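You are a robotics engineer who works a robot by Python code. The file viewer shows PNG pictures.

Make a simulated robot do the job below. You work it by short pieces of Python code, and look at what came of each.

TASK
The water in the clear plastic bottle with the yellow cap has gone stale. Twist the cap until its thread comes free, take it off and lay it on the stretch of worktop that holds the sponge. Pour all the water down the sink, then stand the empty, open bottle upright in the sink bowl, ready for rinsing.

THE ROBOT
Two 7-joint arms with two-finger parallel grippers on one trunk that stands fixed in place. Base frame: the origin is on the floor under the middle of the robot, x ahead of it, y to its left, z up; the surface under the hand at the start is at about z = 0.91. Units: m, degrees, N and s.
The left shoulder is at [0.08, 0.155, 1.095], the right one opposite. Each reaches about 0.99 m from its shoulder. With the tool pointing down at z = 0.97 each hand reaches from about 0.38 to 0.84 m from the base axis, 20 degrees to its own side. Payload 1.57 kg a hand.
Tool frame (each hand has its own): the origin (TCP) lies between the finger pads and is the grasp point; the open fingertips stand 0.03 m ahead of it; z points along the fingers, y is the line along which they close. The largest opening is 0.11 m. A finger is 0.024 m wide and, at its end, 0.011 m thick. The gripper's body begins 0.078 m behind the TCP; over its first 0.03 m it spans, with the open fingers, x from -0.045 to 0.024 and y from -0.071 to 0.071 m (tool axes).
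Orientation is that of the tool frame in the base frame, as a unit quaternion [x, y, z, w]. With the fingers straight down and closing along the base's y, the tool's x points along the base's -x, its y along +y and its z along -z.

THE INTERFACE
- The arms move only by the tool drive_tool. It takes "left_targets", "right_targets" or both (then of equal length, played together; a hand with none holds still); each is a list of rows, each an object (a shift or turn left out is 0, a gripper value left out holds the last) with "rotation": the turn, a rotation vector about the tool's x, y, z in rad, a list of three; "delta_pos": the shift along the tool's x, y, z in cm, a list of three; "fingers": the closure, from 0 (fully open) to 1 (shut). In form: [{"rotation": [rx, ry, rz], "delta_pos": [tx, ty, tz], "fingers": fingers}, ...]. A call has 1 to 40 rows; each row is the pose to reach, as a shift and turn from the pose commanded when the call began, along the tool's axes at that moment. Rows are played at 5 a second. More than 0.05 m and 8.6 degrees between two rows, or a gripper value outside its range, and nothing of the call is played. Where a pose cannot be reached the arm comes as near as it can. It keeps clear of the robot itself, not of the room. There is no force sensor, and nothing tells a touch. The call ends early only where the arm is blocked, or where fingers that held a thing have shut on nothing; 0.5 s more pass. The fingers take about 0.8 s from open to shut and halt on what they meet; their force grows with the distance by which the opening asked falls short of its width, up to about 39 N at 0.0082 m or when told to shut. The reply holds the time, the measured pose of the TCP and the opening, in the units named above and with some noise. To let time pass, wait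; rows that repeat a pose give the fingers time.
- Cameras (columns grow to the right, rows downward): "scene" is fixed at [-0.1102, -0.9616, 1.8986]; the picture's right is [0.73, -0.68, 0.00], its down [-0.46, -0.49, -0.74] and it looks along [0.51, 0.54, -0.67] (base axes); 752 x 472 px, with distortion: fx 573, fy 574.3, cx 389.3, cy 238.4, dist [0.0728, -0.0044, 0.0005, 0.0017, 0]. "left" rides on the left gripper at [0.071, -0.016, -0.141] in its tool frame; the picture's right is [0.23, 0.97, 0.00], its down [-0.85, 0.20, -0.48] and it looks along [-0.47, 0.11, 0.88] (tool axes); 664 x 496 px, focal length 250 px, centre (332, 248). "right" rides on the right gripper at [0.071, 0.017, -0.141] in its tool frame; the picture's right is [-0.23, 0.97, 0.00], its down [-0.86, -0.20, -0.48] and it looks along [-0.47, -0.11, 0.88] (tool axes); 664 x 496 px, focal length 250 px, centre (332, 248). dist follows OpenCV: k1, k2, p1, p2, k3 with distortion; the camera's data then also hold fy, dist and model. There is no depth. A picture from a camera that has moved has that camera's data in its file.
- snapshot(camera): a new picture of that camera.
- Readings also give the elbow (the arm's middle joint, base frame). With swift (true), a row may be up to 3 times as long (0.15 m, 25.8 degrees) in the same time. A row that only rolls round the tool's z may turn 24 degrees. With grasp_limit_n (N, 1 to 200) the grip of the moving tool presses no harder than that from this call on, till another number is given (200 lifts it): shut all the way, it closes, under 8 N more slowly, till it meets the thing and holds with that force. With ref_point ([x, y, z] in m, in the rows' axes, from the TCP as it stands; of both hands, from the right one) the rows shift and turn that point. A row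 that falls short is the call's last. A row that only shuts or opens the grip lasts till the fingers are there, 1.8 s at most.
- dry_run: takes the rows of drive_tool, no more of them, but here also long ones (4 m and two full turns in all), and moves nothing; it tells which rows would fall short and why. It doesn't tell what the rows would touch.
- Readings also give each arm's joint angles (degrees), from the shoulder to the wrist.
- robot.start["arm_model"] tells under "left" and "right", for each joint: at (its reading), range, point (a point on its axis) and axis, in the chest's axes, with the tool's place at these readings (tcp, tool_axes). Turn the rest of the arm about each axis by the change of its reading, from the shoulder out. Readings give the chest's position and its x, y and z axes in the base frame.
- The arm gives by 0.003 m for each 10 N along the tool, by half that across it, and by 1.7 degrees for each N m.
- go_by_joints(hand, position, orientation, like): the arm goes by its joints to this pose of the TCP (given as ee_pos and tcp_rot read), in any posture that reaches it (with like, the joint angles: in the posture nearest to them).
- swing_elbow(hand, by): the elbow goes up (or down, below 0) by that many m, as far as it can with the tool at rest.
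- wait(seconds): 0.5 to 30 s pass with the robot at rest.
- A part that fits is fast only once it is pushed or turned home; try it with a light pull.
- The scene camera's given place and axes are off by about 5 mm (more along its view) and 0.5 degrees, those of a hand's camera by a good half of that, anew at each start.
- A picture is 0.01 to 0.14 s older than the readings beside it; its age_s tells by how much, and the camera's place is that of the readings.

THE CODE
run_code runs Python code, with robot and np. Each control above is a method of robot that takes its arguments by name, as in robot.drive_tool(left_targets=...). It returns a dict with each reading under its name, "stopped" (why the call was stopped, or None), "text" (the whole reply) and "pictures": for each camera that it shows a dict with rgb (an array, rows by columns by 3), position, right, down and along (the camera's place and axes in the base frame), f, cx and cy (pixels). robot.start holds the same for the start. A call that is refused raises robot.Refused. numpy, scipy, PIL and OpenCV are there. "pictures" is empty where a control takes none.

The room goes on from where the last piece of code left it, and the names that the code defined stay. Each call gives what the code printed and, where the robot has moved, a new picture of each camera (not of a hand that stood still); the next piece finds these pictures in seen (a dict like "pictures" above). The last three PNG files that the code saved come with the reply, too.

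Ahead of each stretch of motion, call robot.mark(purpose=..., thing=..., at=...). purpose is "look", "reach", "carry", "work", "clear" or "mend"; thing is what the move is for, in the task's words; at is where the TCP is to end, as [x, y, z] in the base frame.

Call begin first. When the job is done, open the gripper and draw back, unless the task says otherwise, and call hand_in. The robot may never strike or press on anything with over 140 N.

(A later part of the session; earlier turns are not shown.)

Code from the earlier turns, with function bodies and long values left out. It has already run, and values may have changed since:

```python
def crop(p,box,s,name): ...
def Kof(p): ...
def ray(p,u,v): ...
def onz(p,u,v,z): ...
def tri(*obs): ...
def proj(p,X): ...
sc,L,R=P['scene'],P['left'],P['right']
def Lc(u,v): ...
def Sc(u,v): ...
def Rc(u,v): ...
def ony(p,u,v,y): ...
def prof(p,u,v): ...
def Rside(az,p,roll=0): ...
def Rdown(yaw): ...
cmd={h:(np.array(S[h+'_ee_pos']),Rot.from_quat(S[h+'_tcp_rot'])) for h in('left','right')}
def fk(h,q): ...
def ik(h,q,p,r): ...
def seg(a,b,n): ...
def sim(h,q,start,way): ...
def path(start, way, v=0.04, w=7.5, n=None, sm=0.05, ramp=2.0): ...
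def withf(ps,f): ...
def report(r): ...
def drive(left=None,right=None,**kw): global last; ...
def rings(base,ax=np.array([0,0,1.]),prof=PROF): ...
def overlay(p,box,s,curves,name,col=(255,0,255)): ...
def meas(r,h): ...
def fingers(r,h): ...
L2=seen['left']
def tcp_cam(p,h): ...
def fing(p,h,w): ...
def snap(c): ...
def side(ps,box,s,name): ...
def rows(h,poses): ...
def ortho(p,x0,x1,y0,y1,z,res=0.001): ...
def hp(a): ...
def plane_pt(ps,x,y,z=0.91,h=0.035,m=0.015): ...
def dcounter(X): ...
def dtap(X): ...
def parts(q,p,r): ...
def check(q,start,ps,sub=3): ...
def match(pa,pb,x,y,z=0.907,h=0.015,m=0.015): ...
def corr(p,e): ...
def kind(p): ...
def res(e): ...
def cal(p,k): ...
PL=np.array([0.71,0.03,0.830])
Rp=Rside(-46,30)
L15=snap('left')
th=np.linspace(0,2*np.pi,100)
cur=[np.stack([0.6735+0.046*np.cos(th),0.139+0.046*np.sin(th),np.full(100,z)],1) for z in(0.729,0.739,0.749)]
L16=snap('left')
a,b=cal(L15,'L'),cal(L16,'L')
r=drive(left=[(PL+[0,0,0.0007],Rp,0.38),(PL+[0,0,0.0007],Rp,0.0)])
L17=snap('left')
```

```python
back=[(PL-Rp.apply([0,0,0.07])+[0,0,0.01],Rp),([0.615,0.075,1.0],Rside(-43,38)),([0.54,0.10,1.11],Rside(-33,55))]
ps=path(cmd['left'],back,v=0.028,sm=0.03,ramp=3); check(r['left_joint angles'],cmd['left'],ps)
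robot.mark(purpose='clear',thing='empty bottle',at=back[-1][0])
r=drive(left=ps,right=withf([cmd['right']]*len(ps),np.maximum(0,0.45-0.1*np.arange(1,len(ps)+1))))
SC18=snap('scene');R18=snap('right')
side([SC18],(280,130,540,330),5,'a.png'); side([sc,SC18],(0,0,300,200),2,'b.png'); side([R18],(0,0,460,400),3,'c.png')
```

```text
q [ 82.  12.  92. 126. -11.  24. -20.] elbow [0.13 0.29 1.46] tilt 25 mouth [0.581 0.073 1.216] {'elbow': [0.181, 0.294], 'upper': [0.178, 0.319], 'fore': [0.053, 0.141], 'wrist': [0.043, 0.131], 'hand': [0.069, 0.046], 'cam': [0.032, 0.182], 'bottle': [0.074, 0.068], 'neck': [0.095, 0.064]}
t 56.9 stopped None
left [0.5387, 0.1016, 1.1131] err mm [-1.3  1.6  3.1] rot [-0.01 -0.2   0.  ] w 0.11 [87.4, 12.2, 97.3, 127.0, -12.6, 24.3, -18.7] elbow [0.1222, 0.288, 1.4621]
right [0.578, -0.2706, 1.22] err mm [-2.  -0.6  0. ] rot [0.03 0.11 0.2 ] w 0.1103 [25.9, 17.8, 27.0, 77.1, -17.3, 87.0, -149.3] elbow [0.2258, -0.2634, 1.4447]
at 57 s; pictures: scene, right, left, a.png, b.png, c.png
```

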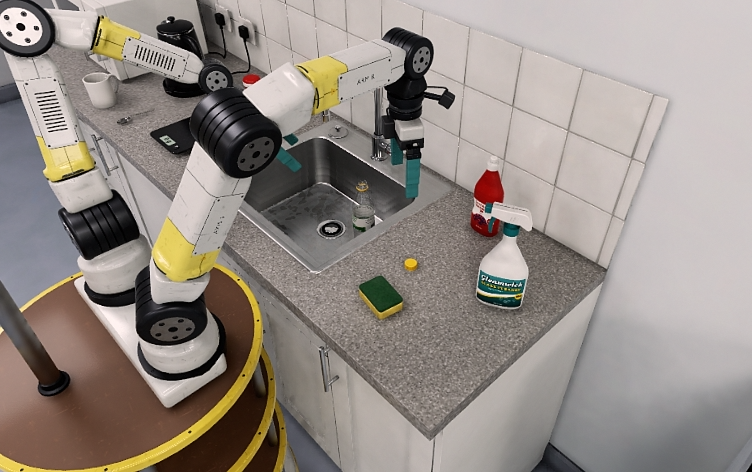

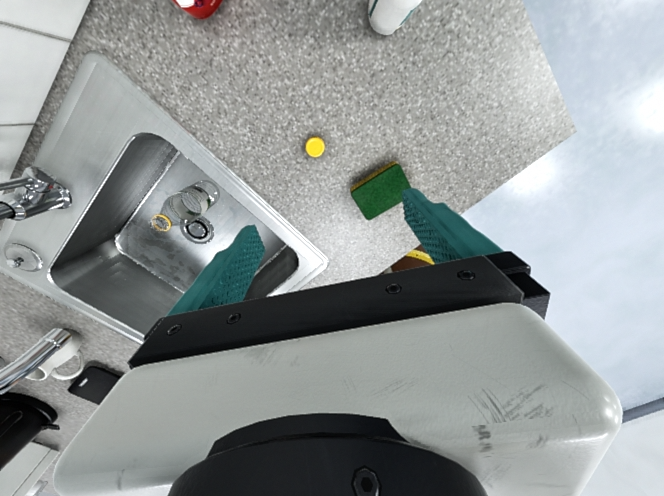

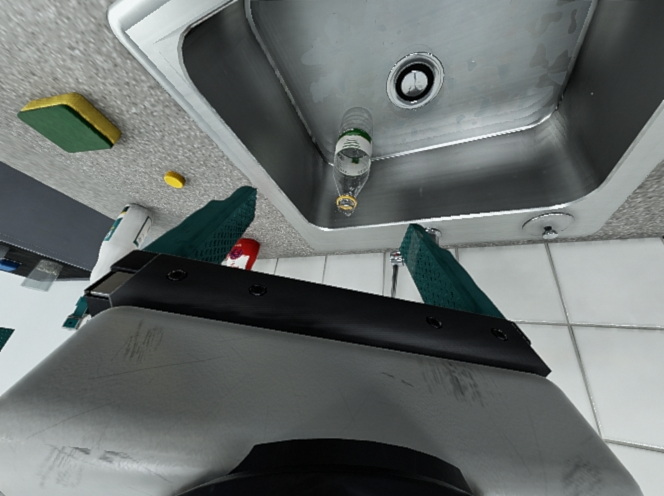

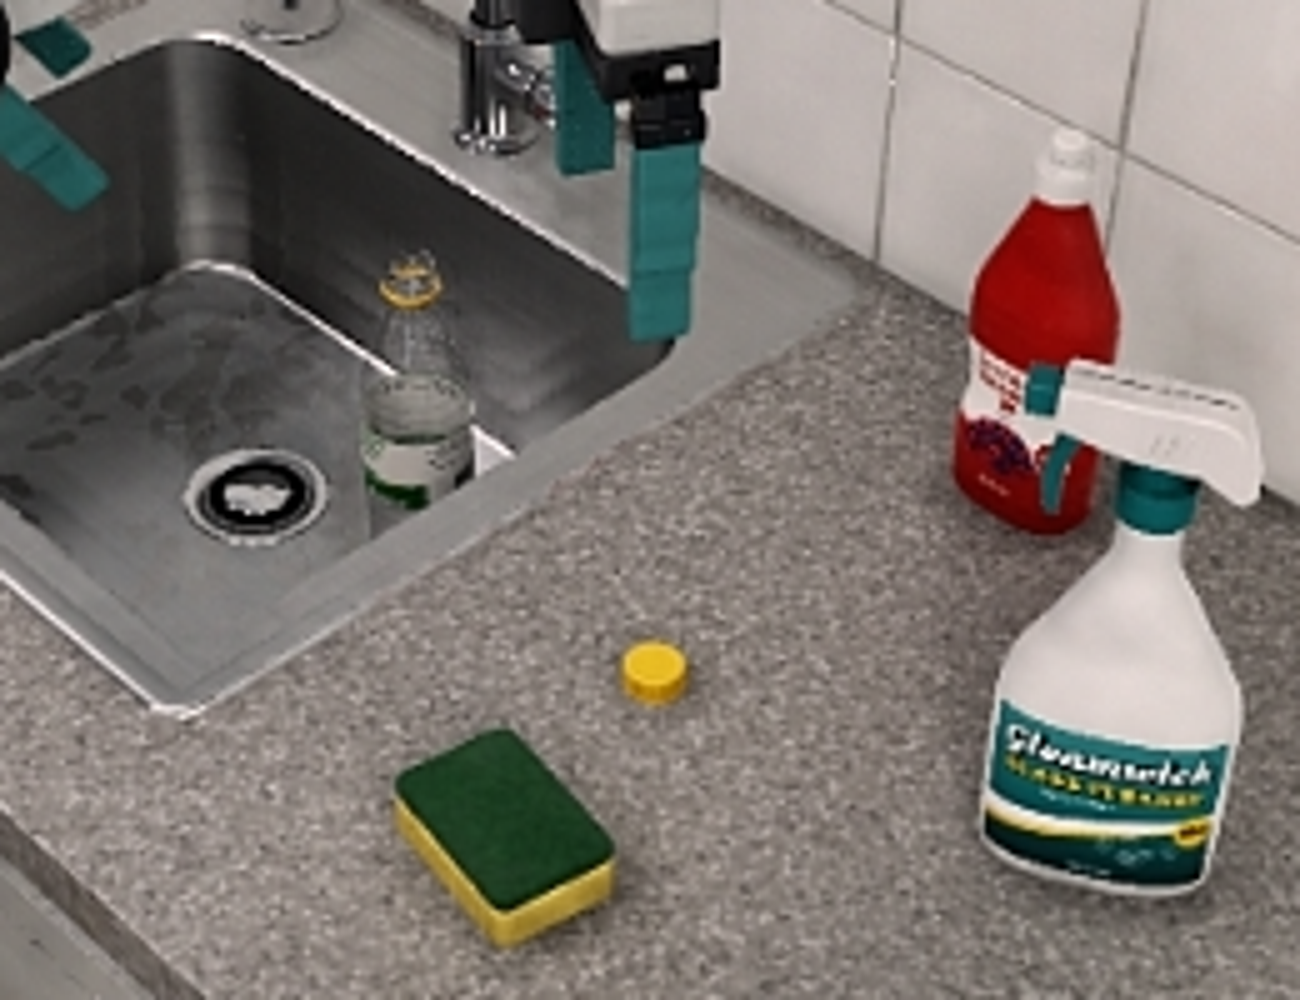

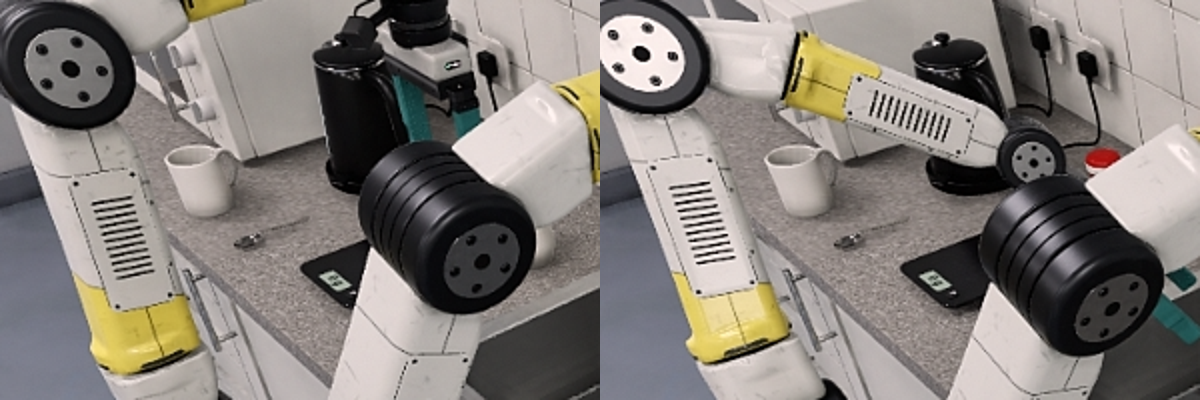

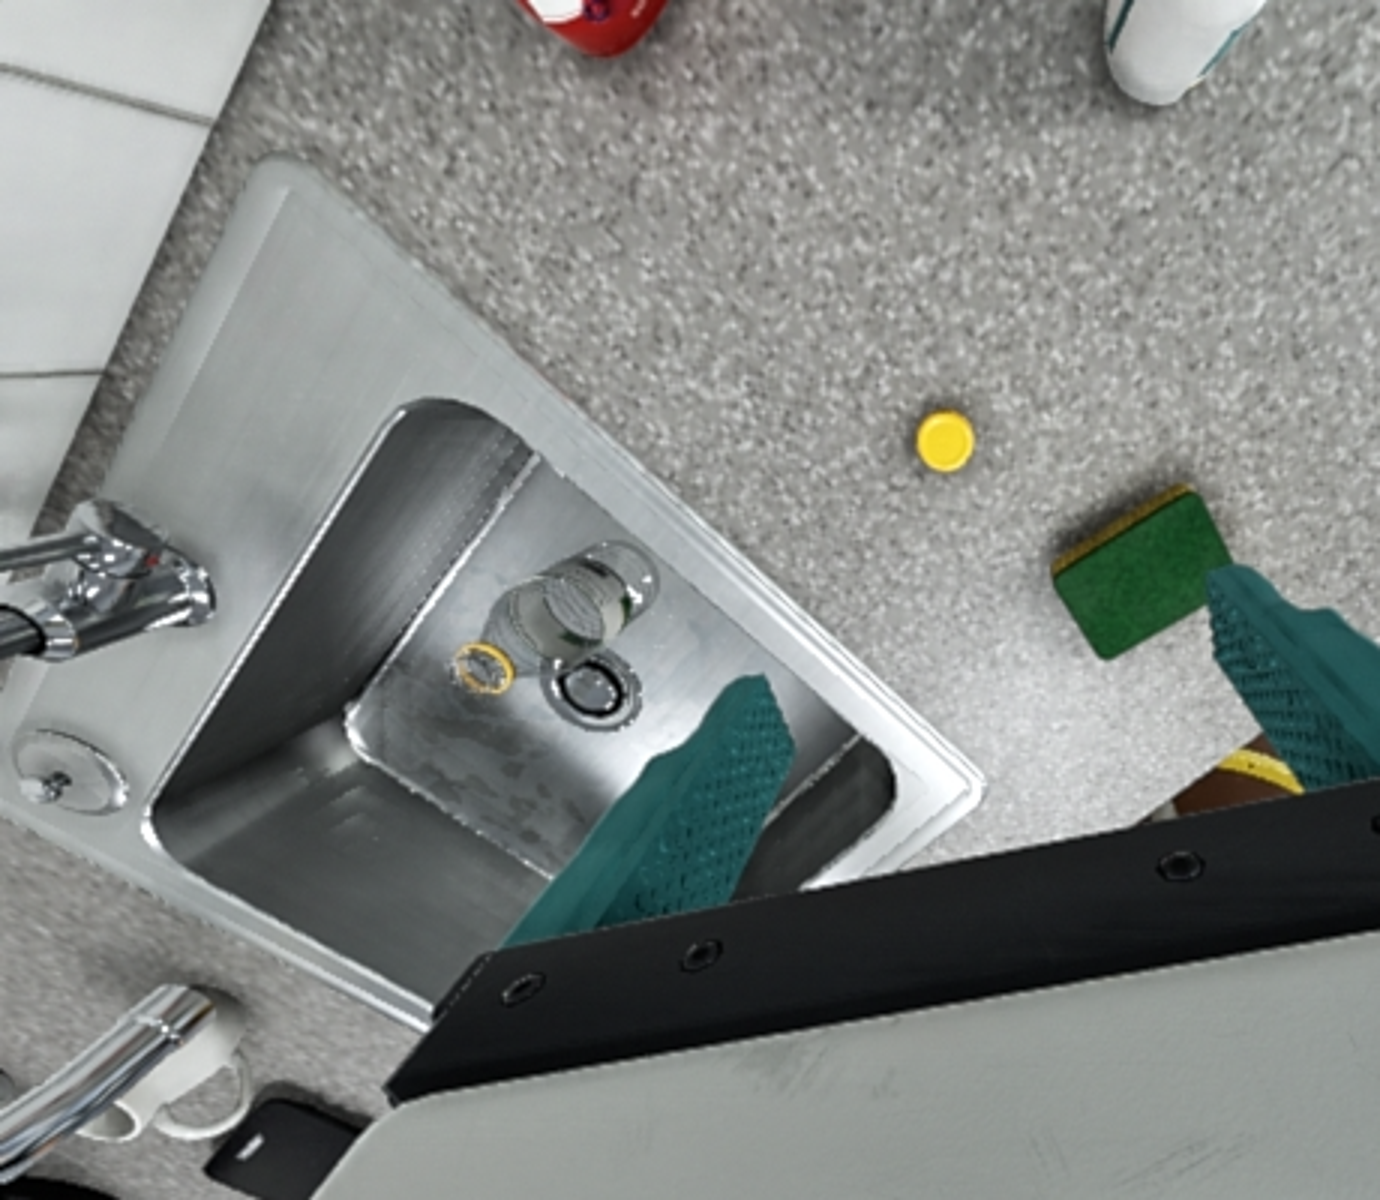

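Request:
hand_in()

```text
Handed in.
```

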